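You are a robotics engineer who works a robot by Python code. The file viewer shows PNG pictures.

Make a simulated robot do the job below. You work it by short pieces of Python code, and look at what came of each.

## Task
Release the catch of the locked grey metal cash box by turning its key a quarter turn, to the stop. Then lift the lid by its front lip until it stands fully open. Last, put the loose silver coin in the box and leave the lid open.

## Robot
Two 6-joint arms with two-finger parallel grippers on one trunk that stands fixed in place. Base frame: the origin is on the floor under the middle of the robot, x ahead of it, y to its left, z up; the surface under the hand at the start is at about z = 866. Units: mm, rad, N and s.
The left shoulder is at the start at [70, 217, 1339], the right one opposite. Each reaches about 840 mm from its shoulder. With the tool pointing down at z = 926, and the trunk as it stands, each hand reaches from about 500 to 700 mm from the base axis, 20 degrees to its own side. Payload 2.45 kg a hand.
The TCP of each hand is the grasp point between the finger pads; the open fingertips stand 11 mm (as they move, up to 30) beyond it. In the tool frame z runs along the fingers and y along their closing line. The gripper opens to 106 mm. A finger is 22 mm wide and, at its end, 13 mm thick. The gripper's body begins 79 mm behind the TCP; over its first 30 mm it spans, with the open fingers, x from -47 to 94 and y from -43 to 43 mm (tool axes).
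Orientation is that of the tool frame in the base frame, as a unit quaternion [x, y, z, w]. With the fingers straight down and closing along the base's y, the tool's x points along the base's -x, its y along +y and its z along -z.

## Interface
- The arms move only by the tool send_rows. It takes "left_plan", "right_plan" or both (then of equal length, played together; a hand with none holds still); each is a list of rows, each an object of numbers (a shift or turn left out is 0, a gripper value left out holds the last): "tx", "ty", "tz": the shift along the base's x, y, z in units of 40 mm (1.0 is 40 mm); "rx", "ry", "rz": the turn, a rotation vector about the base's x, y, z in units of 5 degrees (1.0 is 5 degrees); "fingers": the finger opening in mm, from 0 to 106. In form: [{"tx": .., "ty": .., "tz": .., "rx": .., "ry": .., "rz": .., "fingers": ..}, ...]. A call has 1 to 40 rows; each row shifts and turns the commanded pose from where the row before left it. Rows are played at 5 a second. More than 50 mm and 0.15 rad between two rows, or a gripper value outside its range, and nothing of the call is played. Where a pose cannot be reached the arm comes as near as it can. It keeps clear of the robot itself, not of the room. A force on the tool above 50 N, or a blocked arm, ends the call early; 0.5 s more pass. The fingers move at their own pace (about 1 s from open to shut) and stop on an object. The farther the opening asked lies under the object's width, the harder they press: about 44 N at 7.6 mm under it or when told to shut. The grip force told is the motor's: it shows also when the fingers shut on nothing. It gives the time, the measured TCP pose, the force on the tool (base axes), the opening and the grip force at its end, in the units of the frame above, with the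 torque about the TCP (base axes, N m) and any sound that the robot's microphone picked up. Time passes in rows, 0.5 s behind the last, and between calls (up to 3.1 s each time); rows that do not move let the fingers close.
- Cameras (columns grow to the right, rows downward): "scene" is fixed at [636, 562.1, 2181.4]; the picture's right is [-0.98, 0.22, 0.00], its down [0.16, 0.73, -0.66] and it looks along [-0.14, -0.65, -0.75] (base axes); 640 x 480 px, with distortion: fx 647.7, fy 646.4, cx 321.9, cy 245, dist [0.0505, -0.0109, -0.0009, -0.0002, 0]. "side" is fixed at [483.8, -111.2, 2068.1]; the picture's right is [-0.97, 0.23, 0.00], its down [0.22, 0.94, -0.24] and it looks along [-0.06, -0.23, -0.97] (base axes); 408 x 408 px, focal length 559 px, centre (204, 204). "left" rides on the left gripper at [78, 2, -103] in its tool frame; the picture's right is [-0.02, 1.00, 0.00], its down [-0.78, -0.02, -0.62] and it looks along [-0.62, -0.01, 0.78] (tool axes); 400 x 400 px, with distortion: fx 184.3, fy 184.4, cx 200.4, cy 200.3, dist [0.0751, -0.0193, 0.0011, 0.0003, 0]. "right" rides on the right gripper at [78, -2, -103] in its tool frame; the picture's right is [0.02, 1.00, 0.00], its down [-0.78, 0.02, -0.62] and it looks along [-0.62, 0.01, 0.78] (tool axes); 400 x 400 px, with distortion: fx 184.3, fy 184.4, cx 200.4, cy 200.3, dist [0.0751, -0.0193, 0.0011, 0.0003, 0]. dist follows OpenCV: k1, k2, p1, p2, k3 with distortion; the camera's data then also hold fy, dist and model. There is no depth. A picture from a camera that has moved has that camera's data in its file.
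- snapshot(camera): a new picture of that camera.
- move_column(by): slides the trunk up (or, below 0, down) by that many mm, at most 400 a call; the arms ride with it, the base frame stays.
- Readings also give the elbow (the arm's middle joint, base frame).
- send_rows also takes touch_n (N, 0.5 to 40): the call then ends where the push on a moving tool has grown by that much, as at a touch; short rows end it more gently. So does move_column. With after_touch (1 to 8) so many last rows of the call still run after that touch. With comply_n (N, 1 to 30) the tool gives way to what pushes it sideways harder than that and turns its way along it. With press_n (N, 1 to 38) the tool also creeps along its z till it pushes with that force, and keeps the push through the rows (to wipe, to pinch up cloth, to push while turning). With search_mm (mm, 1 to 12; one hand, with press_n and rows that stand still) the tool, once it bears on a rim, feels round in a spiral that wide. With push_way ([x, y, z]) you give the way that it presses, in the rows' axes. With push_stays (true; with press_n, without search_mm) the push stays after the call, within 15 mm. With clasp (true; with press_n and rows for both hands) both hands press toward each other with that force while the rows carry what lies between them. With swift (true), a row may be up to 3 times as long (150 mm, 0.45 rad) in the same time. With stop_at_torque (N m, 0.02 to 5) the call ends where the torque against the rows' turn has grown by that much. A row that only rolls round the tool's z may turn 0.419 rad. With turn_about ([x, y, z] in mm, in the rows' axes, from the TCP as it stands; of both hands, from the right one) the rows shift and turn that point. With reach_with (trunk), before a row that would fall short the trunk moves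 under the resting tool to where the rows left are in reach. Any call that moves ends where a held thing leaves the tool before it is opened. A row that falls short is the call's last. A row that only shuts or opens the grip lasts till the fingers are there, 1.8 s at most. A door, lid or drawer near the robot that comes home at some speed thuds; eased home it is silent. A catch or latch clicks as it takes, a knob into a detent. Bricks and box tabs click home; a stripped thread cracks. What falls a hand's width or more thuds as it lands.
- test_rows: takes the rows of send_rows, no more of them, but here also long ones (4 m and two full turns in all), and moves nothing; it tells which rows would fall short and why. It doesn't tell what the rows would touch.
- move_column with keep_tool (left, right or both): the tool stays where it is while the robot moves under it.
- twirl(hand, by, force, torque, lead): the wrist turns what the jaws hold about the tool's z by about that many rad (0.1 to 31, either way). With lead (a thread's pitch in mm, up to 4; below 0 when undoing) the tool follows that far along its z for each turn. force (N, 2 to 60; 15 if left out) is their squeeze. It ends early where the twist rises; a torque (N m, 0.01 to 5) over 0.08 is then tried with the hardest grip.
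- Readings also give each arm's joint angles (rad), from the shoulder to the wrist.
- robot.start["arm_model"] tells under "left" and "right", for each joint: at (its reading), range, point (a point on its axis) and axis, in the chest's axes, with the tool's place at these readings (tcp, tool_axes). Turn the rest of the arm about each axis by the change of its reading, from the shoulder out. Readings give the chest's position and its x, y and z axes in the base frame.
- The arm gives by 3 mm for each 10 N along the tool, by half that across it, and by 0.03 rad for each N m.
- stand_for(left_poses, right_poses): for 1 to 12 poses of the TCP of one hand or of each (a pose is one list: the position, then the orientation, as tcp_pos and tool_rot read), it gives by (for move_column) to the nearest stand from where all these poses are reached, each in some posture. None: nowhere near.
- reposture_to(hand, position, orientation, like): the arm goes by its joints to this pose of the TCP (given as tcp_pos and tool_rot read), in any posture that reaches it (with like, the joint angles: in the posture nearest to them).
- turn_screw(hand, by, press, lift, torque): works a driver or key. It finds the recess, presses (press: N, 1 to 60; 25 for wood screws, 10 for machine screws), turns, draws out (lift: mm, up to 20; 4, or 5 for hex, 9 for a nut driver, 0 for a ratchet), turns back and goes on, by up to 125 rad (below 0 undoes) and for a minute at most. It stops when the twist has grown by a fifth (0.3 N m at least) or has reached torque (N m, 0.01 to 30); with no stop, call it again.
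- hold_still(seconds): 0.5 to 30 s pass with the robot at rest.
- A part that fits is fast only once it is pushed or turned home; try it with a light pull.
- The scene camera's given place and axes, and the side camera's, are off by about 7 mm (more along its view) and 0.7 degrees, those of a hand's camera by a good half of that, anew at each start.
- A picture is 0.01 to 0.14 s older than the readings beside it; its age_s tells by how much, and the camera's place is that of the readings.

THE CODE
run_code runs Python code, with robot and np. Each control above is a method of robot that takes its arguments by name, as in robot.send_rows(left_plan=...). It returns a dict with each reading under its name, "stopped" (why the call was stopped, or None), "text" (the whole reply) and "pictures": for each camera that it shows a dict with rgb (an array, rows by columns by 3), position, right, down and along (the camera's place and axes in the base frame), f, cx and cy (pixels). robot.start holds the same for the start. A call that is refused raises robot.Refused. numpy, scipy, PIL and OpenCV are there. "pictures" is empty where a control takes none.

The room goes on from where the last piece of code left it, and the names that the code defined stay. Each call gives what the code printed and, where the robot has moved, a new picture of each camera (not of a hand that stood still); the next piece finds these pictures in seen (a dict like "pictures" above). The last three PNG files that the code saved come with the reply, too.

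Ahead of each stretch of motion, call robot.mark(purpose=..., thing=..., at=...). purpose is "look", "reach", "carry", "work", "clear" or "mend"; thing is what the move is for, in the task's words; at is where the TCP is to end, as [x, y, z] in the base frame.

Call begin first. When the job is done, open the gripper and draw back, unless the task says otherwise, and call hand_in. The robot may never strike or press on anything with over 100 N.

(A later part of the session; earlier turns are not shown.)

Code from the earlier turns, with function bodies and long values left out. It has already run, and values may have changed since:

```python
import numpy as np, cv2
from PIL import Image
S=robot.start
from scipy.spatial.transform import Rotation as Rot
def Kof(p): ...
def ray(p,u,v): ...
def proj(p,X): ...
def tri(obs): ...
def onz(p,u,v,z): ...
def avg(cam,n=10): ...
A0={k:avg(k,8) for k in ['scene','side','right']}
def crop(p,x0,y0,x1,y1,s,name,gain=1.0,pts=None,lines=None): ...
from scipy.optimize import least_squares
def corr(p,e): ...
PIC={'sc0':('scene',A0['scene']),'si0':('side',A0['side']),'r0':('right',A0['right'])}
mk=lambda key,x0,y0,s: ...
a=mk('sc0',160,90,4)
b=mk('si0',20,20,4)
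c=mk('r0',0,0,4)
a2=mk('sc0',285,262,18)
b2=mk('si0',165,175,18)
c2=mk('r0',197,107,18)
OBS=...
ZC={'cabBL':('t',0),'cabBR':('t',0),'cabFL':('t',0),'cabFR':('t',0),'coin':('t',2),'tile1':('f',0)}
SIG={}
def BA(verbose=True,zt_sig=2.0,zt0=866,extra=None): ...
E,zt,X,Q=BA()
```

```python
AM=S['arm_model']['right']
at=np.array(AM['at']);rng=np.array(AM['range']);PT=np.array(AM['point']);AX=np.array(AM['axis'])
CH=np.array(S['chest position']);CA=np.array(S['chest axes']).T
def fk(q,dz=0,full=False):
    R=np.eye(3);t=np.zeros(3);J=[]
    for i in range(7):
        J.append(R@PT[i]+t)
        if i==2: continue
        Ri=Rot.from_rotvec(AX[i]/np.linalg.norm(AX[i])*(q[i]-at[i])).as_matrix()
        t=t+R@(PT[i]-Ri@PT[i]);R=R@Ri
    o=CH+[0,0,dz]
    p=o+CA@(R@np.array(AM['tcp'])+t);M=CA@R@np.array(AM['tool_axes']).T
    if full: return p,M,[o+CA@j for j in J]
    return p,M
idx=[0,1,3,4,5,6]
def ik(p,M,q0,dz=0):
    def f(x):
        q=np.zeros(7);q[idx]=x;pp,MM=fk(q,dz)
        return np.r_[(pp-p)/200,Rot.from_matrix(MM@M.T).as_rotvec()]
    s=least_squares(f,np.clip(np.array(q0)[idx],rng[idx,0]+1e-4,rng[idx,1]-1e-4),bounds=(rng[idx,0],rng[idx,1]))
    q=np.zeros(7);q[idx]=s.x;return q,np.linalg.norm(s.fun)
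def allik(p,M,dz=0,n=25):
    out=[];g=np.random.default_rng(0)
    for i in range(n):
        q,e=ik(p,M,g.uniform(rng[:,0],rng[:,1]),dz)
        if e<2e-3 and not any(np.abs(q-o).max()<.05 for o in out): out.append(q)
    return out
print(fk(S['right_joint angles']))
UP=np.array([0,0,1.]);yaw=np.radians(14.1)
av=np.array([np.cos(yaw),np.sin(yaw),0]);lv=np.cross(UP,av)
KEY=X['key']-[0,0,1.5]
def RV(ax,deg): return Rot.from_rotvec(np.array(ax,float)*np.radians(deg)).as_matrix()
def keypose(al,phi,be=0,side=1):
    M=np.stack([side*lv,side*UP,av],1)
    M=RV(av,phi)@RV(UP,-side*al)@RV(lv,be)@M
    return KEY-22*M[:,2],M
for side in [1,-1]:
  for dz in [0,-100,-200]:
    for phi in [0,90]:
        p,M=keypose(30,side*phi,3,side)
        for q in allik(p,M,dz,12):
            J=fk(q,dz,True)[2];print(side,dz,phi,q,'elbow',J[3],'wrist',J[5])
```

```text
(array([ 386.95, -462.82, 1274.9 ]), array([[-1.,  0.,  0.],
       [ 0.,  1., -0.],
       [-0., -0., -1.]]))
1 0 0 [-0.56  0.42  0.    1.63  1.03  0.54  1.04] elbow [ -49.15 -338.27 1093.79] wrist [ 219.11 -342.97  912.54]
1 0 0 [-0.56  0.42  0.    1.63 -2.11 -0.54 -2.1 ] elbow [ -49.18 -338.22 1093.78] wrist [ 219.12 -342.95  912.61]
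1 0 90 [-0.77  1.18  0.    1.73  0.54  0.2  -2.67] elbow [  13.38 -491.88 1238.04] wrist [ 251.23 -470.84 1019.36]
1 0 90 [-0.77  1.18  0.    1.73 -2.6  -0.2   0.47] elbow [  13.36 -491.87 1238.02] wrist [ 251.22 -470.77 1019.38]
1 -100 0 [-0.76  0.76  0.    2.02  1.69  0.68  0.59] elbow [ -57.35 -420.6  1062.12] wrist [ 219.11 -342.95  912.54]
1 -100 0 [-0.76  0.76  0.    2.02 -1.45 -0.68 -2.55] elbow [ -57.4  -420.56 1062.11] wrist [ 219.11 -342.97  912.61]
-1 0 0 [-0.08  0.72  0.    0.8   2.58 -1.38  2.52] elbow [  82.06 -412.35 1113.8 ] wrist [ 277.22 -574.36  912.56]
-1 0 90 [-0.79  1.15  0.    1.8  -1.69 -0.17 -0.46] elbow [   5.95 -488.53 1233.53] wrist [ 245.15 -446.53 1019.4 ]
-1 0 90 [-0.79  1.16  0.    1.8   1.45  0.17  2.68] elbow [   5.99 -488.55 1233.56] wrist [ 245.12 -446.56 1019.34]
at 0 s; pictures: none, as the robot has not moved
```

```python
def track(poses,q0,dz=0):
    qs=[];es=[];q=np.array(q0)
    for p,M in poses:
        q,e=ik(p,M,q,dz);qs.append(q);es.append(e)
    return np.array(qs),np.array(es)
for dz in [-40,0,60,120]:
  for al in [10,20,30]:
    for q0 in ([-0.56,0.42,0,1.63,1.03,0.54,1.04],[-0.56,0.42,0,1.63,-2.11,-0.54,-2.1]):
        qs,es=track([keypose(al,ph,4) for ph in range(0,101,10)],q0,dz)
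        print(dz,al,qs[0],qs[5],qs[9],qs[10],'%.3f'%es.max())
```

```text
-40 10 [-0.7   0.8   0.    1.68  0.79  0.55  1.53] [-0.76  0.99  0.    1.71  0.81  0.5   2.51] [-0.91  1.23  0.    1.79  1.13  0.57  3.  ] [-0.99  1.35  0.    1.84  1.36  0.64  3.  ] 0.214
-40 10 [-0.7   0.8   0.    1.68 -2.35 -0.55 -1.61] [-0.76  0.99  0.    1.71 -2.33 -0.5  -0.63] [-0.72  1.01  0.    1.62 -2.66 -0.58  0.39] [-0.7   1.    0.    1.58 -2.75 -0.61  0.64] 0.000
-40 20 [-0.69  0.68  0.    1.76  1.11  0.52  1.14] [-0.86  1.13  0.    1.87  1.54  0.46  1.91] [-1.15  1.66  0.    1.79  1.49  0.77  3.  ] [-1.14  1.64  0.    1.84  1.58  0.75  3.  ] 0.156
-40 20 [-0.69  0.68  0.    1.76 -2.04 -0.52 -2.  ] [-0.86  1.13  0.    1.87 -1.61 -0.46 -1.23] [-0.91  1.33  0.    1.75 -2.13 -0.51  0.11] [-0.85  1.27  0.    1.69 -2.42 -0.51  0.52] 0.000
-40 30 [-0.65  0.53  0.    1.81  1.35  0.54  0.79] [-0.91  1.28  0.    2.01  2.16  0.57  1.44] [-1.03  1.59  0.    1.81  1.47  0.51  3.  ] [-1.01  1.57  0.    1.85  1.57  0.48  3.  ] 0.163
-40 30 [-0.65  0.53  0.    1.81 -1.79 -0.54 -2.35] [-0.91  1.28  0.    2.01 -0.98 -0.57 -1.7 ] [-1.01  1.57  0.    1.78 -1.8  -0.49 -0.02] [-1.    1.57  0.    1.71 -2.1  -0.52  0.43] 0.077
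0 10 [-0.58  0.65  0.    1.51  0.46  0.57  1.74] [-0.62  0.79  0.    1.55  0.36  0.5   2.79] [-0.78  0.96  0.    1.75  0.92  0.39  3.  ] [-0.8   1.    0.    1.79  1.11  0.36  3.  ] 0.291
0 10 [-0.58  0.65  0.    1.51 -2.68 -0.57 -1.4 ] [-0.62  0.79  0.    1.55 -2.78 -0.5  -0.35] [-0.65  0.86  0.    1.54 -2.86 -0.55  0.48] [-0.65  0.88  0.    1.54 -2.86 -0.57  0.66] 0.088
0 20 [-0.59  0.55  0.    1.59  0.78  0.51  1.37] [-0.71  0.86  0.    1.73  1.02  0.29  2.21] [-0.82  1.12  0.    1.78  1.07  0.31  3.  ] [-0.85  1.18  0.    1.82  1.27  0.31  3.  ] 0.221
0 20 [-0.59  0.55  0.    1.59 -2.36 -0.51 -1.77] [-0.71  0.86  0.    1.73 -2.12 -0.29 -0.93] [-0.7   1.    0.    1.62 -2.86 -0.39  0.58] [-0.71  1.03  0.    1.61 -2.86 -0.43  0.77] 0.055
0 30 [-0.57  0.43  0.    1.64  1.07  0.52  1.  ] [-0.73  0.9   0.    1.87  2.11  0.3   1.18] [-0.86  1.3   0.    1.8   1.24  0.23  3.  ] [-0.93  1.41  0.    1.83  1.46  0.29  3.  ] 0.166
0 30 [-0.57  0.43  0.    1.64 -2.07 -0.52 -2.14] [-0.73  0.9   0.    1.87 -1.03 -0.3  -1.96] [-0.76  1.18  0.    1.72 -2.72 -0.21  0.6 ] [-0.77  1.22  0.    1.68 -2.86 -0.31  0.92] 0.036
60 10 [-0.41  0.5   0.    1.21  0.15  0.7   1.92] [-0.44  0.59  0.    1.27 -0.02  0.62  3.  ] [-0.63  0.68  0.    1.63  0.68  0.27  3.  ] [-0.65  0.72  0.    1.68  0.89  0.21  3.  ] 0.402
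60 10 [-0.46  0.5   0.    1.3  -2.86 -0.62 -1.34] [-0.54  0.61  0.    1.44 -2.86 -0.47 -0.41] [-0.6   0.69  0.    1.48 -2.86 -0.47  0.34] [-0.61  0.71  0.    1.49 -2.86 -0.49  0.52] 0.260
60 20 [-0.44  0.42  0.    1.3   0.43  0.61  1.62] [-0.54  0.62  0.    1.48  0.24  0.32  2.78] [-0.66  0.8   0.    1.69  0.8   0.12  3.  ] [-0.66  0.83  0.    1.72  0.99  0.07  3.  ] 0.330
60 20 [-0.44  0.42  0.    1.3  -2.71 -0.61 -1.52] [-0.54  0.63  0.    1.49 -2.86 -0.31 -0.39] [-0.65  0.8   0.    1.59 -2.86 -0.3   0.41] [-0.67  0.85  0.    1.59 -2.86 -0.33  0.61] 0.238
60 30 [-0.43  0.33  0.    1.35  0.72  0.6   1.29] [-0.58  0.64  0.    1.65  1.51  0.12  1.54] [-0.53  0.83  0.    1.5   2.49 -0.34  1.35] [-0.48  0.83  0.    1.41  2.49 -0.49  1.5 ] 0.000
60 30 [-0.43  0.33  0.    1.35 -2.43 -0.6  -1.85] [-0.58  0.64  0.    1.65 -1.63 -0.12 -1.6 ] [-0.53  0.83  0.    1.5  -0.65  0.34 -1.79] [-0.48  0.83  0.    1.41 -0.66  0.49 -1.64] 0.000
120 10 [-0.17  0.39  0.    0.76 -0.04  0.93  1.97] [-0.22  0.46  0.    0.87 -0.19  0.83  3.  ] [-0.48  0.45  0.    1.39  0.44  0.32  3.  ] [-0.52  0.5   0.    1.5   0.69  0.18  3.  ] 0.506
120 10 [-0.34  0.37  0.    1.09 -2.86 -0.67 -1.43] [-0.44  0.45  0.    1.27 -2.86 -0.48 -0.54] [-0.48  0.5   0.    1.33 -2.86 -0.45  0.18] [-0.49  0.51  0.    1.34 -2.86 -0.46  0.36] 0.405
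120 20 [-0.23  0.33  0.    0.89  0.21  0.81  1.76] [-0.36  0.48  0.    1.17 -0.08  0.48  2.95] [-0.52  0.55  0.    1.52  0.57  0.09  3.  ] [-0.22  0.57  0.    0.93  2.61 -0.8   1.07] 0.375
120 20 [-0.27  0.32  0.    0.96 -2.86 -0.76 -1.45] [-0.44  0.46  0.    1.32 -2.86 -0.34 -0.54] [-0.53  0.56  0.    1.45 -2.86 -0.25  0.19] [-0.55  0.59  0.    1.46 -2.86 -0.27  0.38] 0.390
120 30 [-0.25  0.25  0.    0.97  0.46  0.76  1.51] [-0.43  0.48  0.    1.37  0.23  0.18  2.67] [-0.35  0.64  0.    1.22  2.36 -0.49  1.26] [-0.29  0.64  0.    1.12  2.35 -0.65  1.4 ] 0.151
120 30 [-0.25  0.25  0.    0.97 -2.68 -0.76 -1.63] [-0.44  0.48  0.    1.38 -2.86 -0.17 -0.52] [-0.55  0.61  0.    1.54 -2.86 -0.05  0.21] [-0.59  0.66  0.    1.57 -2.86 -0.09  0.41] 0.393
at 0 s; pictures: none, as the robot has not moved
```

```python
def box(Xw): 
    d=np.array(Xw)-KEY; return np.array([d@av,d@lv,Xw[2]-zt])
def unbox(a_,l_,h_): 
    p=KEY+a_*av+l_*lv; p[2]=zt+h_; return p
crop(Q['sc0'],210,240,330,365,10,'a.png',1.4)
crop(Q['si0'],78,145,215,298,8,'b.png',1.4)
crop(Q['r0'],170,112,285,207,10,'c.png',1.4)
for n in ['hR','hL','lipR','lipL','coin']: print(n,box(X[n]))
```

```text
hR [104.21 -50.27  86.44]
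hL [104.31  56.25  85.56]
lipR [ 14.29 -34.68  63.12]
lipL [14.19 33.16 63.13]
coin [ -99.22 -135.4     2.03]
at 0 s; pictures: a.png, b.png, c.png
```

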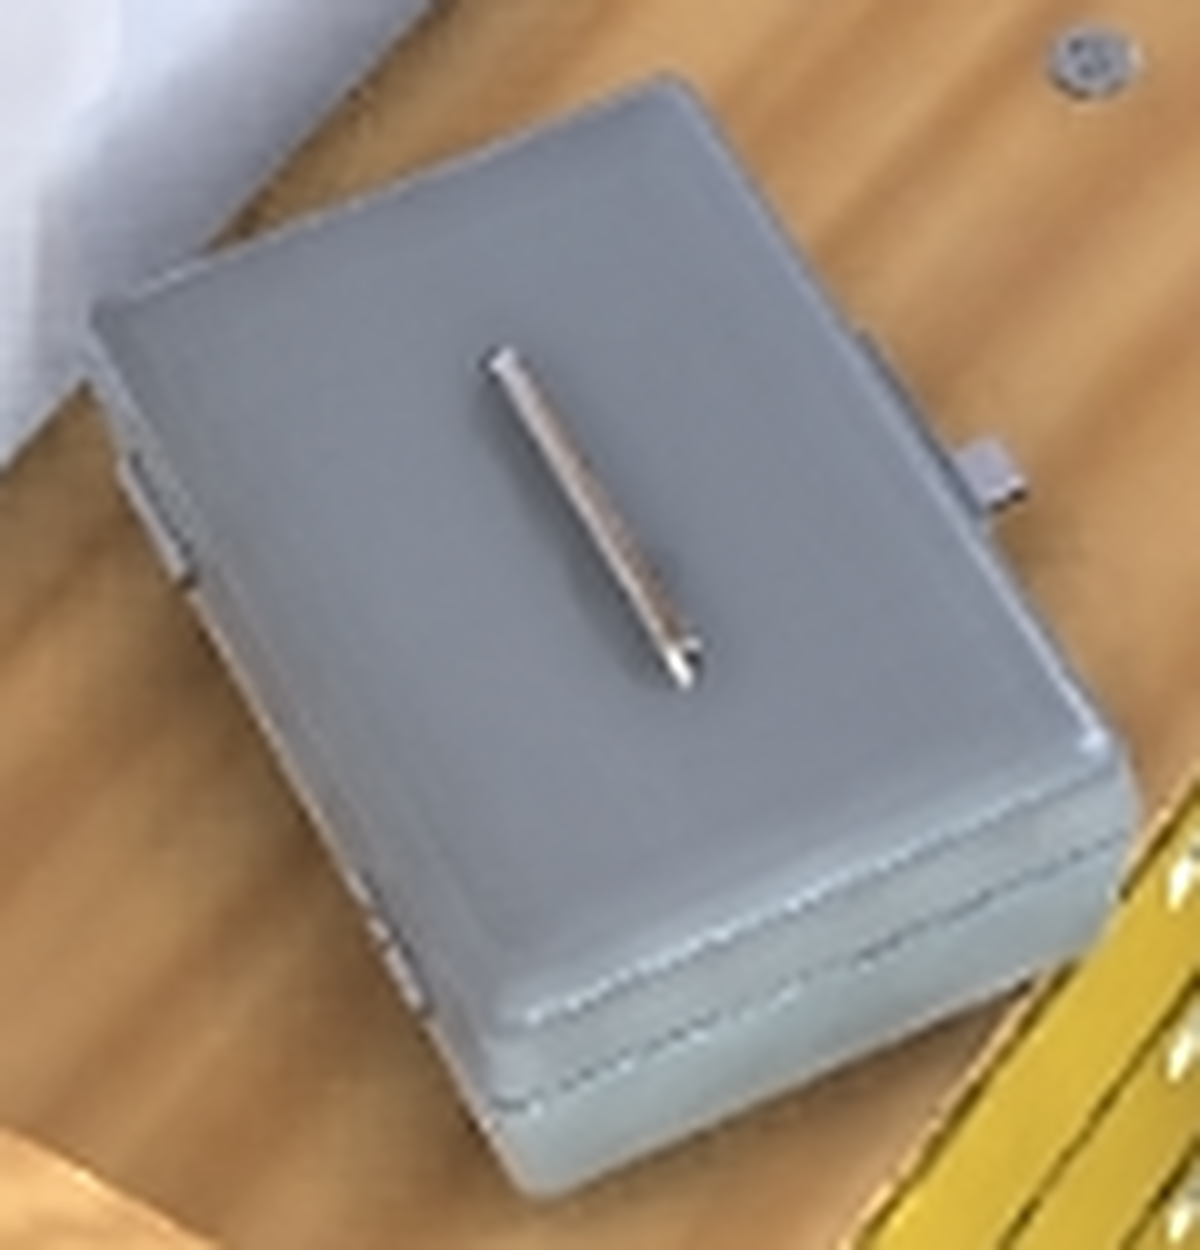

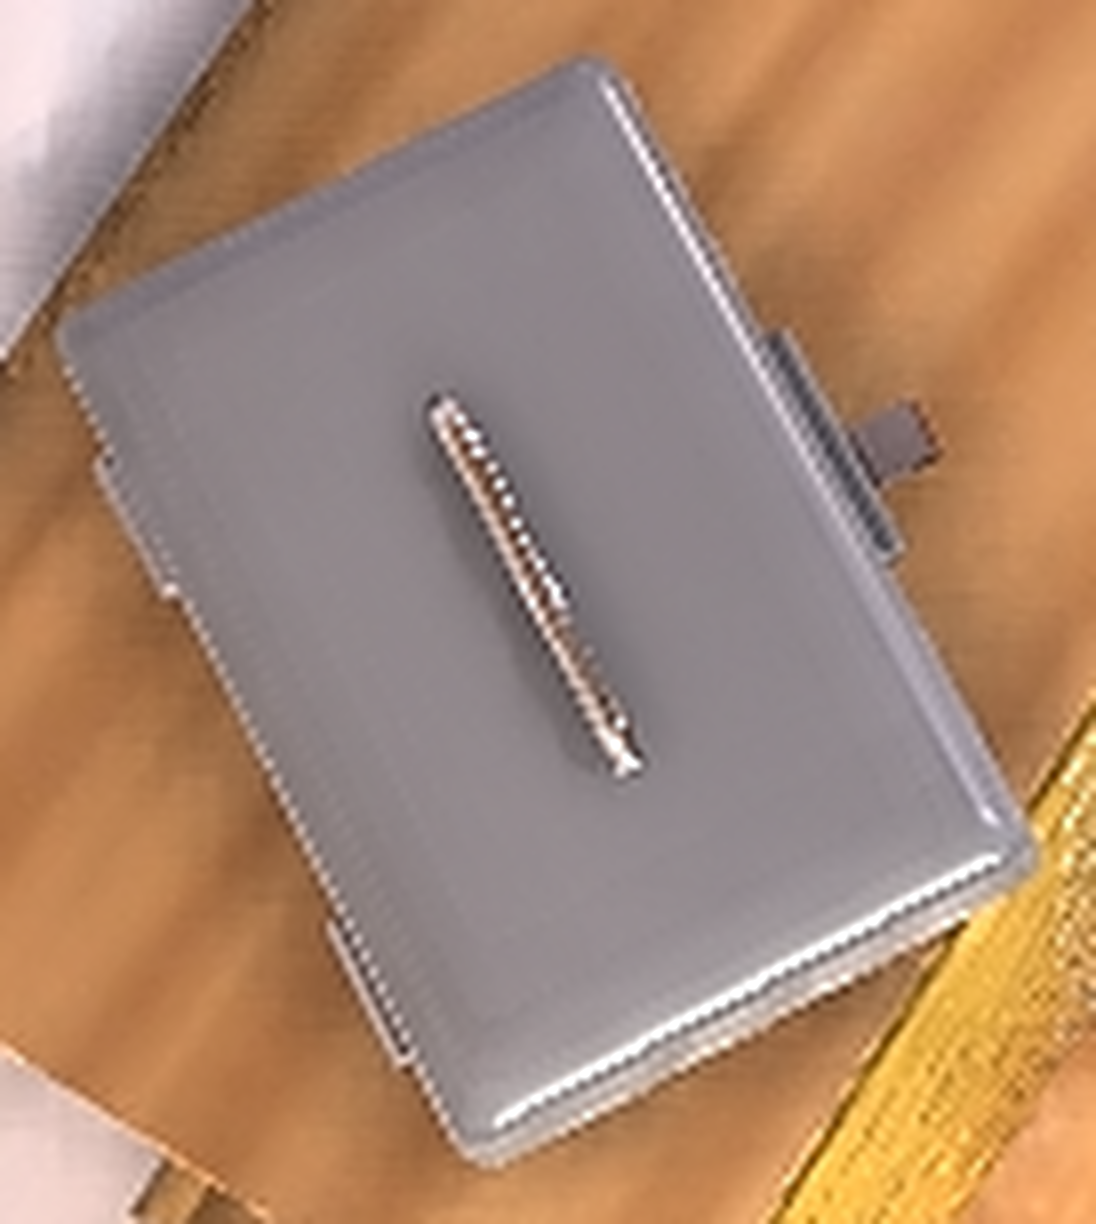

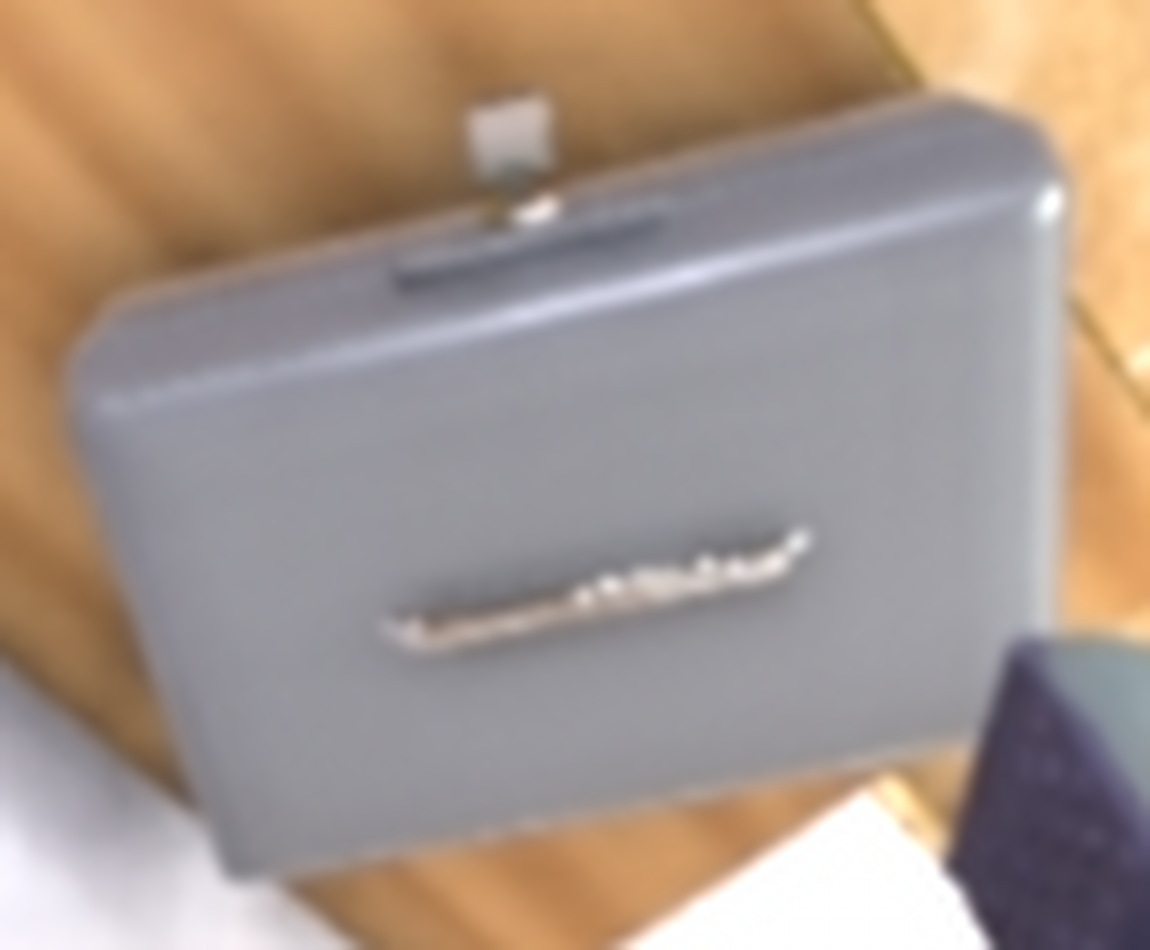

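```python
a3=mk('sc0',210,240,10);b3=mk('si0',78,145,8);c3=mk('r0',170,112,10)
def oh(o,h): return box(onz(Q[o[0]],o[1],o[2],zt+h))
def onplane(o,n,d):
    oo,r=ray(Q[o[0]],o[1],o[2]); t=(d-(oo-KEY)@n)/(r@n); return box(oo+t*r)
print('bottom left side',oh(a3(600,1177),0),oh(a3(1000,999),0))
print('bottom front',oh(c3(200,274),0),oh(c3(850,108),0))
L=oh(a3(600,1177),0)[1]
print('seam',onplane(a3(600,1078),lv,L),onplane(a3(1050,864),lv,L))
print('top edge',onplane(a3(600,1000),lv,L),onplane(a3(1050,785),lv,L))
for o in [[a3(128,458),b3(103,461)],[a3(188,580),b3(172,592)],[a3(418,1003),b3(406,1062)]]:
    Xh,e=tri([(Q[k],u,v) for k,u,v in o]);print('hinge',box(Xh),e)
print('back edge',oh(b3(250,737),60),oh(b3(250,737),75),' front',oh(b3(690,200),70),oh(b3(970,710),70),' right',oh(b3(320,178),75))
print('hinge outer',oh(b3(128,530),52),oh(b3(362,995),52))
print('key corners',[oh(b2(*q),38.5) for q in [(358,425),(492,360),(555,482),(420,545)]])
print('key corners',[oh(c2(*q),38.5) for q in [(348,282),(502,250),(518,392),(372,425)]])
```

```text
bottom left side [160.6  118.57  -0.  ] [ 55.68 117.8   -0.  ]
bottom front [ 28.67 -90.59   0.  ] [25.17 89.86  0.  ]
seam [157.75 118.57  40.66] [ 42.01 118.57  48.71]
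top edge [155.59 118.57  71.61] [ 41.57 118.57  80.55]
hinge [190.45 -86.56  57.3 ] [0.1 0.1]
hinge [190.05 -47.51  53.54] [0.84 0.84]
hinge [188.7   92.49  58.14] [1.4 1.4]
back edge [187.03  -1.01  60.  ] [185.98   2.64  75.  ]  front [ 21.84 -75.84  70.  ] [18.81 80.2  70.  ]  right [ 106.19 -124.59   75.  ]
hinge outer [192.7  -68.07  52.  ] [190.54  71.43  52.  ]
key corners [array([ 8.63, -7.69, 38.5 ]), array([-9.22, -7.48, 38.5 ]), array([-9.05,  9.36, 38.5 ]), array([ 8.75,  8.85, 38.5 ])]
key corners [array([-10.1, -11. ,  38.5]), array([-9.4 , 10.19, 38.5 ]), array([ 9.62,  9.86, 38.5 ]), array([  9.42, -10.83,  38.5 ])]
at 0 s; pictures: none, as the robot has not moved
```

```python
yaw=np.radians(15.1);av=np.array([np.cos(yaw),np.sin(yaw),0]);lv=np.cross(UP,av)
def wire(f=22,bk=187,w=120,hs=50,ht=80,lc=0):
    rect=lambda h:[unbox(f,lc-w,h),unbox(f,lc+w,h),unbox(bk,lc+w,h),unbox(bk,lc-w,h),unbox(f,lc-w,h)]
    dens=lambda L:np.concatenate([np.linspace(L[i],L[i+1],12) for i in range(len(L)-1)])
    return [dens(rect(h)) for h in (0,hs,ht)]
W=wire()
crop(Q['sc0'],210,240,330,365,8,'a.png',1.4,lines=W)
crop(Q['si0'],78,145,215,298,7,'b.png',1.4,lines=W)
crop(Q['r0'],170,112,285,207,9,'c.png',1.4,lines=W)
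```

```text
at 0 s; pictures: a.png, b.png, c.png
```

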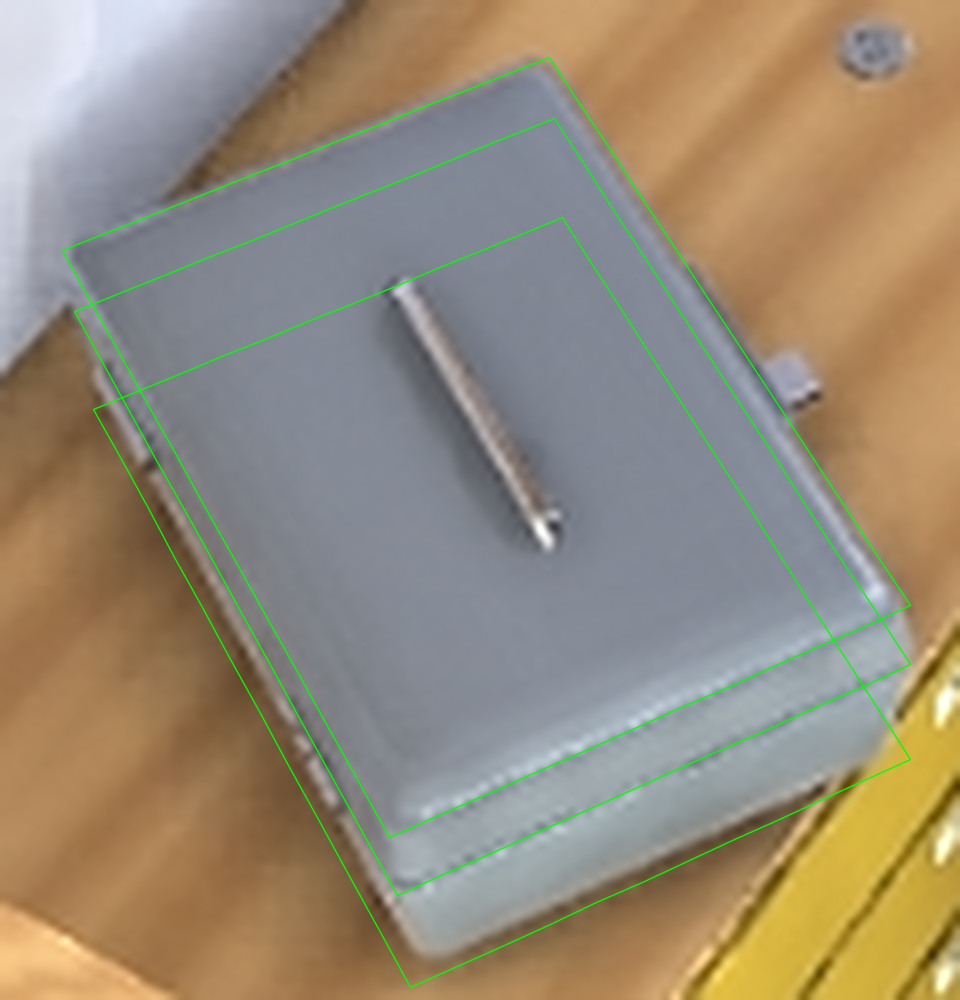

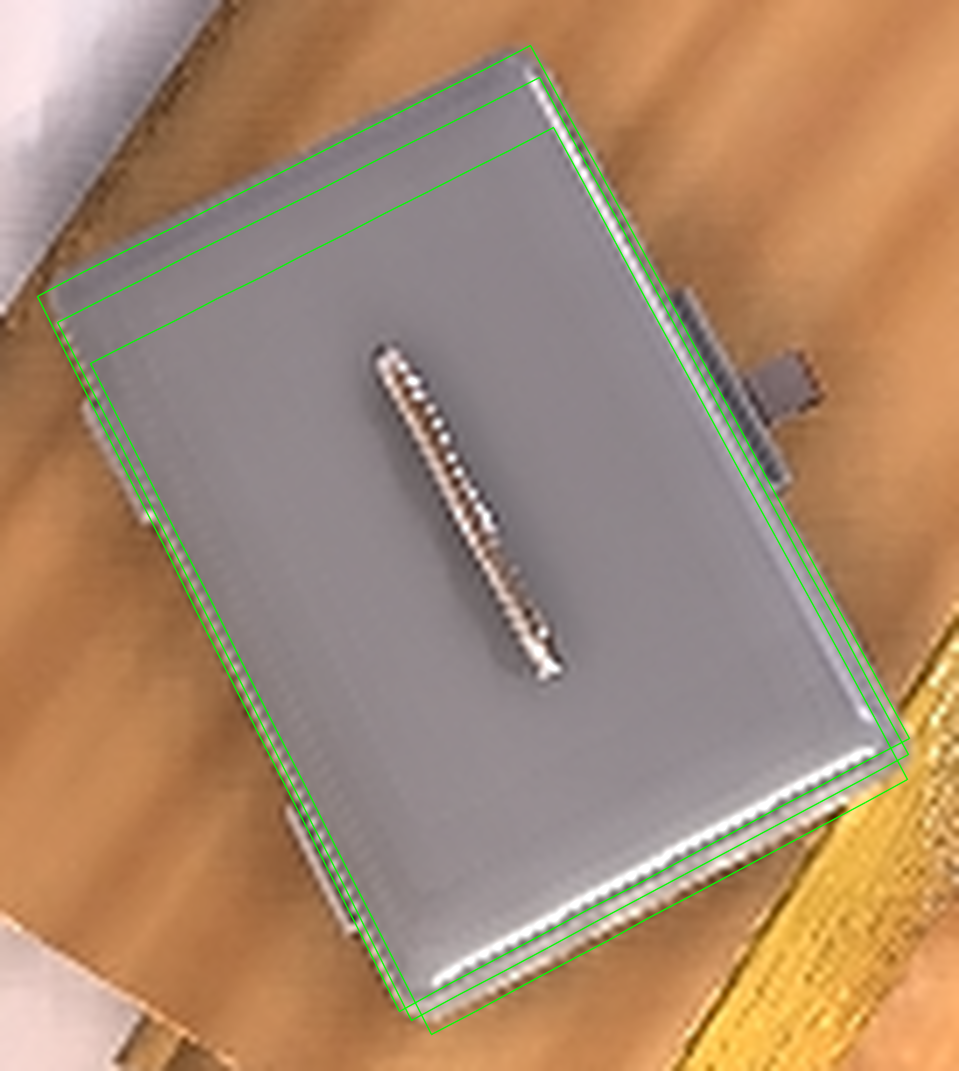

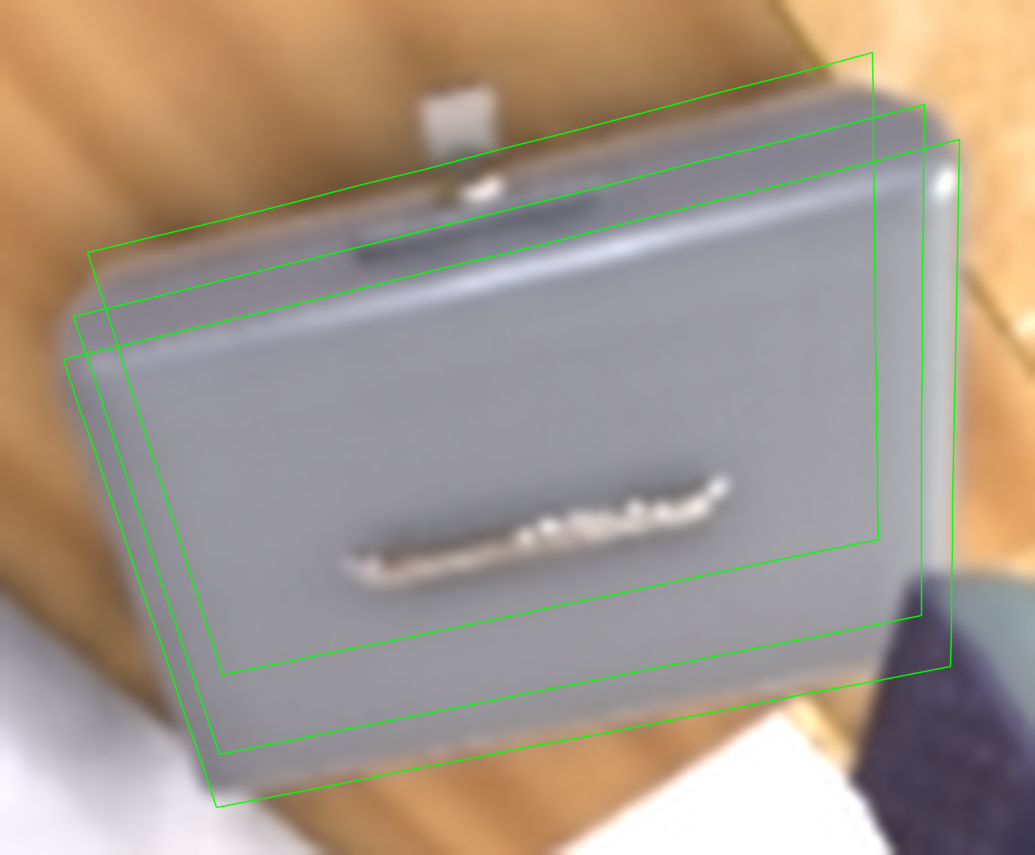

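```python
def pose_of(r): return np.array(r['right_tcp_pos'],float),Rot.from_quat(r['right_tool_rot']).as_matrix()
def rows_from(p0,M0,poses,fingers=None):
    rows=[]
    for i,(p,M) in enumerate(poses):
        d=(p-p0)/40; w=np.degrees(Rot.from_matrix(M@M0.T).as_rotvec())/5
        row=dict(tx=d[0],ty=d[1],tz=d[2],rx=w[0],ry=w[1],rz=w[2])
        if fingers is not None:
            f=fingers[i] if np.ndim(fingers) else fingers
            if f is not None: row['fingers']=f
        rows.append({k:float(v) for k,v in row.items()});p0,M0=p,M
    return rows
for dz in [-20,-30,-40,-50]:
  for al in [20,25]:
    qs,es=track([keypose(al,ph,5) for ph in range(0,101,10)],[-0.56,0.42,0,1.63,-2.11,-0.54,-2.1],dz)
    print(dz,al,qs[0],qs[5],qs[9],qs[10],'%.3f'%es.max())
p,M=keypose(25,0,5)
pp=p-70*M[:,2]+[0,0,45]
qg,e=ik(pp,M,[-0.56,0.42,0,1.63,-2.11,-0.54,-2.1],0);print(pp,qg,e)
q0=np.array(S['right_joint angles'])
for t in np.linspace(0,1,11):
    q=q0+(qg-q0)*t; p_,M_,J=fk(q,0,True); print('%.1f'%t,p_,M_[:,2],M_[:,0],J[5])
p0,M0=pose_of(S)
r=robot.test_rows(right_plan=rows_from(p0,M0,[(pp,M)]));print(r)
```

```text
-20 20 [-0.65  0.64  0.    1.69 -2.19 -0.49 -1.88] [-0.78  1.01  0.    1.8  -1.9  -0.35 -1.03] [-0.75  1.12  0.    1.65 -2.71 -0.43  0.52] [-0.73  1.11  0.    1.61 -2.86 -0.49  0.82] 0.014
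-20 25 [-0.64  0.57  0.    1.72 -2.03 -0.49 -2.08] [-0.81  1.06  0.    1.87 -1.44 -0.35 -1.45] [-0.82  1.26  0.    1.71 -2.48 -0.37  0.4 ] [-0.76  1.2   0.    1.64 -2.85 -0.44  0.89] 0.000
-30 20 [-0.67  0.67  0.    1.73 -2.1  -0.5  -1.94] [-0.83  1.08  0.    1.83 -1.77 -0.4  -1.11] [-0.81  1.2   0.    1.69 -2.5  -0.45  0.38] [-0.76  1.16  0.    1.63 -2.76 -0.51  0.77] 0.000
-30 25 [-0.66  0.6   0.    1.76 -1.95 -0.5  -2.13] [-0.86  1.15  0.    1.9  -1.36 -0.42 -1.44] [-0.93  1.41  0.    1.74 -2.13 -0.46  0.17] [-0.84  1.31  0.    1.67 -2.59 -0.46  0.71] 0.000
-40 20 [-0.7   0.71  0.    1.77 -2.01 -0.51 -2.  ] [-0.88  1.18  0.    1.86 -1.64 -0.47 -1.16] [-0.89  1.32  0.    1.72 -2.25 -0.51  0.22] [-0.83  1.25  0.    1.66 -2.56 -0.53  0.63] 0.000
-40 25 [-0.68  0.64  0.    1.8  -1.87 -0.51 -2.19] [-0.93  1.28  0.    1.94 -1.29 -0.52 -1.41] [-1.05  1.57  0.    1.75 -1.89 -0.6   0.05] [-1.04  1.57  0.    1.7  -2.08 -0.63  0.4 ] 0.033
-50 20 [-0.72  0.76  0.    1.81 -1.93 -0.52 -2.06] [-0.96  1.32  0.    1.9  -1.52 -0.58 -1.18] [-1.07  1.57  0.    1.75 -1.88 -0.7   0.03] [-1.15  1.68  0.    1.7  -1.88 -0.82  0.27] 0.017
-50 25 [-0.71  0.68  0.    1.84 -1.79 -0.53 -2.24] [-1.09  1.57  0.    1.97 -1.19 -0.77 -1.28] [-1.04  1.57  0.    1.75 -1.9  -0.61  0.07] [-1.03  1.57  0.    1.7  -2.1  -0.64  0.41] 0.069
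[ 358.38 -392.56  953.08] [-0.94  0.73  0.    1.94 -1.85 -0.7  -2.18] 1.5729267676484922e-13
0.0 [ 386.95 -462.82 1274.9 ] [ 0. -0. -1.] [-1.  0. -0.] [ 386.44 -462.69 1491.9 ]
0.1 [ 423.82 -508.85 1214.99] [ 0.07 -0.22 -0.97] [-0.98 -0.2  -0.03] [ 408.43 -460.6  1426.  ]
0.2 [ 449.57 -550.6  1165.16] [ 0.14 -0.44 -0.89] [-0.9  -0.42  0.06] [ 418.47 -456.21 1358.07]
0.3 [ 466.12 -582.75 1126.27] [ 0.23 -0.61 -0.76] [-0.76 -0.6   0.26] [ 416.55 -449.62 1290.31]
0.4 [ 474.98 -600.95 1097.09] [ 0.33 -0.74 -0.59] [-0.54 -0.66  0.52] [ 403.09 -440.97 1224.87]
0.5 [ 476.95 -602.39 1074.83] [ 0.45 -0.79 -0.41] [-0.27 -0.56  0.78] [ 378.89 -430.41 1163.7 ]
0.6 [ 471.9  -586.18 1055.9 ] [ 0.58 -0.77 -0.24] [ 0.   -0.3   0.95] [ 345.11 -418.12 1108.55]
0.7 [ 458.96 -553.39 1036.64] [ 0.72 -0.69 -0.11] [0.23 0.08 0.97] [ 303.18 -404.28 1060.88]
0.8 [ 436.73 -507.01 1014.  ] [ 0.84 -0.54 -0.04] [0.36 0.5  0.79] [ 254.73 -389.08 1021.79]
0.9 [ 403.63 -451.54  986.19] [ 0.93 -0.36 -0.03] [0.34 0.83 0.44] [ 201.54 -372.72  992.04]
1.0 [ 358.38 -392.56  953.08] [ 0.98 -0.17 -0.09] [0.17 0.99 0.  ] [ 145.42 -355.42  972.03]
{'stopped': None, 'text': 'right hand would fall short: row 1 (row 1: joint 5 at its end (1 is at the shoulder); short by 326.0 mm and 2.147 rad; another posture of the arm reaches the last pose; with reach_with the robot looks for a place from which the rows are in reach)', 'right hand would fall short': 'row 1 (row 1: joint 5 at its end (1 is at the shoulder); short by 326.0 mm and 2.147 rad; another posture of the arm reaches the last pose; with reach_with the robot looks for a place from which the rows are in reach)', 'pictures': {}}
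at 0 s; pictures: scene, side
```

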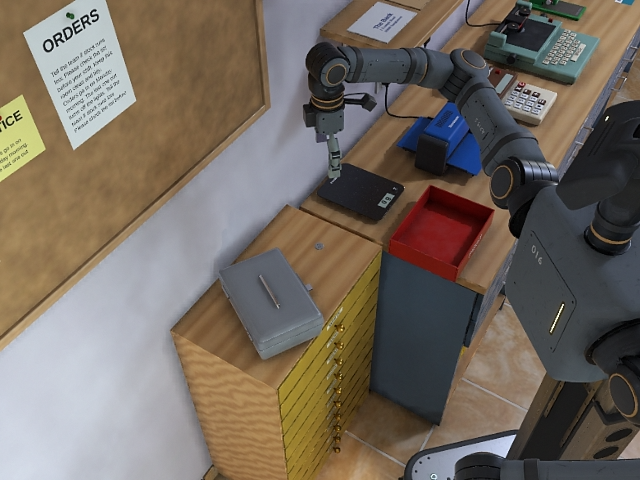

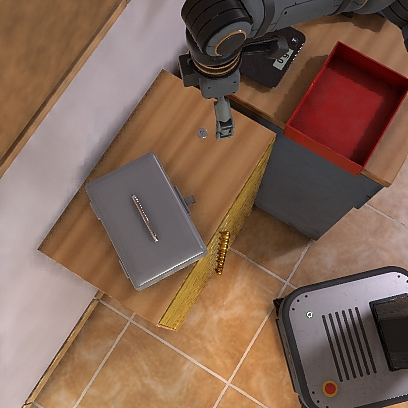

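```python
TIP=29.
HINGE=unbox(189,0,56)
def lidpose(psi,all_,rel,l0=21,h0=62,a0=20.5):
    # rel: tool pitch minus lid angle; leading corner of the finger tip stays at a0
    M=np.stack([lv,UP,av],1)
    M=RV(lv,psi+rel)@RV(UP,-all_)@M
    tip=HINGE+RV(lv,psi)@(unbox(a0-11*abs(np.sin(np.radians(all_))),l0,h0)-HINGE)
    return tip-TIP*M[:,2],M
def show(qs,es,ii):
    print('   ',' | '.join(' '.join('%5.2f'%v for v in qs[i][idx]) for i in ii),'err %.3f'%es.max())
for dz in [0,30,60]:
    print('dz',dz)
    for al in [40,45,55]:
        qs,es=track([keypose(al,ph,0) for ph in range(0,101,5)],[-0.56,0.42,0,1.63,-2.11,-0.54,-2.1],dz)
        print('  key',al,'min|q6|',np.abs(qs[:,5]).min());show(qs,es,[0,6,12,18,20])
    for all_ in [0,15,30]:
        qs,es=track([lidpose(ps,all_,5-15*ps/100) for ps in range(0,106,5)],[-0.56,0.42,0,1.63,-2.11,-0.54,-2.1],dz)
        print('  lid',all_,'min|q6|',np.abs(qs[:,5]).min());show(qs,es,[0,4,8,14,21])
```

```text
dz 0
  key 40 min|q6| 0.10514918639209168
    -0.50  0.29  1.59 -2.06 -0.64 -2.25 | -0.62  0.51  1.88 -1.08 -0.49 -2.61 | -0.72  0.98  1.97 -0.38 -0.45 -2.38 | -0.88  1.45  1.84 -1.24 -0.14 -0.65 | -0.82  1.41  1.75 -2.86 -0.15  1.07 err 0.004
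  key 45 min|q6| 0.04584432631684211
    -0.47  0.23  1.59 -1.99 -0.68 -2.37 | -0.59  0.45  1.91 -0.95 -0.57 -2.80 | -0.68  0.97  2.01 -0.18 -0.57 -2.58 | -0.90  1.57  1.85 -0.77 -0.14 -1.01 | -0.94  1.64  1.76  0.90  0.17 -2.50 err 0.010
  key 55 min|q6| 0.03913198825592588
    -0.40  0.12  1.56 -1.90 -0.79 -2.54 | -0.51  0.31  1.92 -0.88 -0.73 -3.00 | -0.55  0.87  2.05  0.05 -0.84 -2.88 | -0.74  1.51  1.88  0.97 -0.29 -2.76 | -0.90  1.75  1.82  1.51 -0.04 -3.00 err 0.065
  lid 0 min|q6| 0.037675824037559355
    -0.61  0.78  1.57 -2.85 -0.57 -1.17 | -0.99  1.57  1.91 -1.51 -0.63 -1.91 | -0.67  1.74  2.02 -0.13 -0.30 -3.00 | -0.69  2.48  1.91  0.60 -0.14 -3.00 | -0.80  2.57  1.39 -0.08  0.69 -2.24 err 0.631
  lid 15 min|q6| 0.034883923076842106
    -0.65  0.64  1.72 -2.33 -0.46 -1.79 | -1.00  1.57  2.11 -0.94 -0.83 -2.47 | -0.70  1.84  2.25 -0.03 -0.81 -3.00 | -0.63  2.57  2.04  0.69 -0.41 -3.00 | -0.71  2.57  1.58 -0.46  0.47 -1.99 err 0.733
  lid 30 min|q6| 0.21395709297704021
    -0.62  0.42  1.79 -1.92 -0.48 -2.37 | -0.83  1.14  2.20 -0.77 -0.80 -3.00 | -0.82  2.20  2.32  0.03 -1.12 -2.67 | -0.61  2.57  2.12  0.66 -0.61 -3.00 | -0.75  2.57  1.81  0.44 -0.21 -3.00 err 0.880
dz 30
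  key 40 min|q6| 0.0252581550124585
    -0.44  0.25  1.44 -2.20 -0.68 -2.12 | -0.57  0.43  1.76 -1.25 -0.43 -2.49 | -0.64  0.80  1.87 -0.31 -0.36 -2.61 | -0.70  1.13  1.79  0.83 -0.11 -3.00 | -0.78  1.26  1.80  1.08 -0.03 -3.00 err 0.128
  key 45 min|q6| 0.08939001259562192
    -0.41  0.20  1.44 -2.12 -0.71 -2.24 | -0.54  0.38  1.79 -1.09 -0.50 -2.71 | -0.61  0.79  1.91 -0.15 -0.50 -2.78 | -0.68  1.17  1.81  0.88 -0.22 -3.00 | -0.78  1.34  1.81  1.15 -0.09 -3.00 err 0.124
  key 55 min|q6| 0.2626920870212694
    -0.35  0.10  1.42 -2.00 -0.82 -2.42 | -0.48  0.26  1.82 -0.95 -0.68 -2.98 | -0.51  0.72  1.96  0.01 -0.78 -3.00 | -0.60  1.19  1.85  0.92 -0.48 -3.00 | -1.15  2.01  1.70  1.27  0.26 -2.57 err 0.094
  lid 0 min|q6| 0.04616871684848316
    -0.60  0.71  1.55 -2.86 -0.54 -1.22 | -0.92  1.43  1.89 -1.63 -0.46 -1.89 | -0.71  1.68  1.99 -0.20 -0.24 -3.00 | -0.76  2.47  1.86  0.57 -0.08 -3.00 | -0.86  2.57  1.39 -0.04  0.65 -2.29 err 0.638
  lid 15 min|q6| 0.010453336152622537
    -0.58  0.55  1.59 -2.57 -0.48 -1.61 | -0.79  1.08  2.03 -0.98 -0.46 -2.83 | -0.75  1.76  2.19 -0.13 -0.73 -3.00 | -0.71  2.57  2.00  0.67 -0.37 -3.00 | -0.77  2.57  1.57 -0.43  0.42 -2.02 err 0.717
  lid 30 min|q6| 0.19272291005546185
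    -0.56  0.36  1.66 -2.13 -0.49 -2.20 | -0.73  0.76  2.03 -1.10 -0.52 -3.00 | -0.97  2.38  2.25 -0.01 -1.16 -2.44 | -0.68  2.57  2.08  0.64 -0.57 -3.00 | -0.80  2.57  1.78  0.44 -0.19 -3.00 err 0.868
dz 60
  key 40 min|q6| 0.1631783650448409
    -0.37  0.22  1.28 -2.33 -0.73 -2.00 | -0.51  0.37  1.64 -1.47 -0.38 -2.31 | -0.58  0.67  1.76 -0.27 -0.28 -2.77 | -0.65  0.96  1.76  0.68 -0.18 -3.00 | -0.68  1.04  1.77  0.89 -0.16 -3.00 err 0.199
  key 45 min|q6| 0.2566455588039025
    -0.35  0.18  1.28 -2.24 -0.76 -2.12 | -0.50  0.33  1.67 -1.26 -0.45 -2.57 | -0.55  0.66  1.81 -0.13 -0.42 -2.92 | -0.63  1.00  1.79  0.72 -0.29 -3.00 | -0.66  1.08  1.79  0.93 -0.26 -3.00 err 0.195
  key 55 min|q6| 0.47616801311646073
    -0.28  0.09  1.25 -2.09 -0.86 -2.30 | -0.44  0.23  1.70 -1.06 -0.62 -2.87 | -0.51  0.63  1.87 -0.07 -0.68 -3.00 | -0.56  1.02  1.83  0.77 -0.53 -3.00 | -0.59  1.11  1.81  0.98 -0.48 -3.00 err 0.205
  lid 0 min|q6| 0.030326414157582075
    -0.57  0.63  1.51 -2.86 -0.52 -1.28 | -0.71  1.06  1.79 -2.36 -0.21 -1.44 | -0.74  1.62  1.97 -0.27 -0.21 -3.00 | -0.83  2.48  1.81  0.56 -0.03 -3.00 | -0.92  2.57  1.38  0.02  0.60 -2.35 err 0.650
  lid 15 min|q6| 0.04857191301005665
    -0.51  0.48  1.45 -2.76 -0.53 -1.48 | -0.70  0.86  1.93 -1.04 -0.30 -2.95 | -0.87  1.87  2.14 -0.29 -0.71 -2.77 | -0.78  2.57  1.95  0.65 -0.33 -3.00 | -0.83  2.57  1.56 -0.38  0.37 -2.07 err 0.728
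  lid 30 min|q6| 0.1693503729205807
    -0.50  0.31  1.52 -2.32 -0.52 -2.04 | -0.64  0.54  1.91 -1.29 -0.41 -3.00 | -1.11  2.51  2.18 -0.02 -1.19 -2.28 | -0.75  2.57  2.03  0.63 -0.53 -3.00 | -0.86  2.57  1.75  0.43 -0.17 -3.00 err 0.862
at 0 s; pictures: none, as the robot has not moved
```

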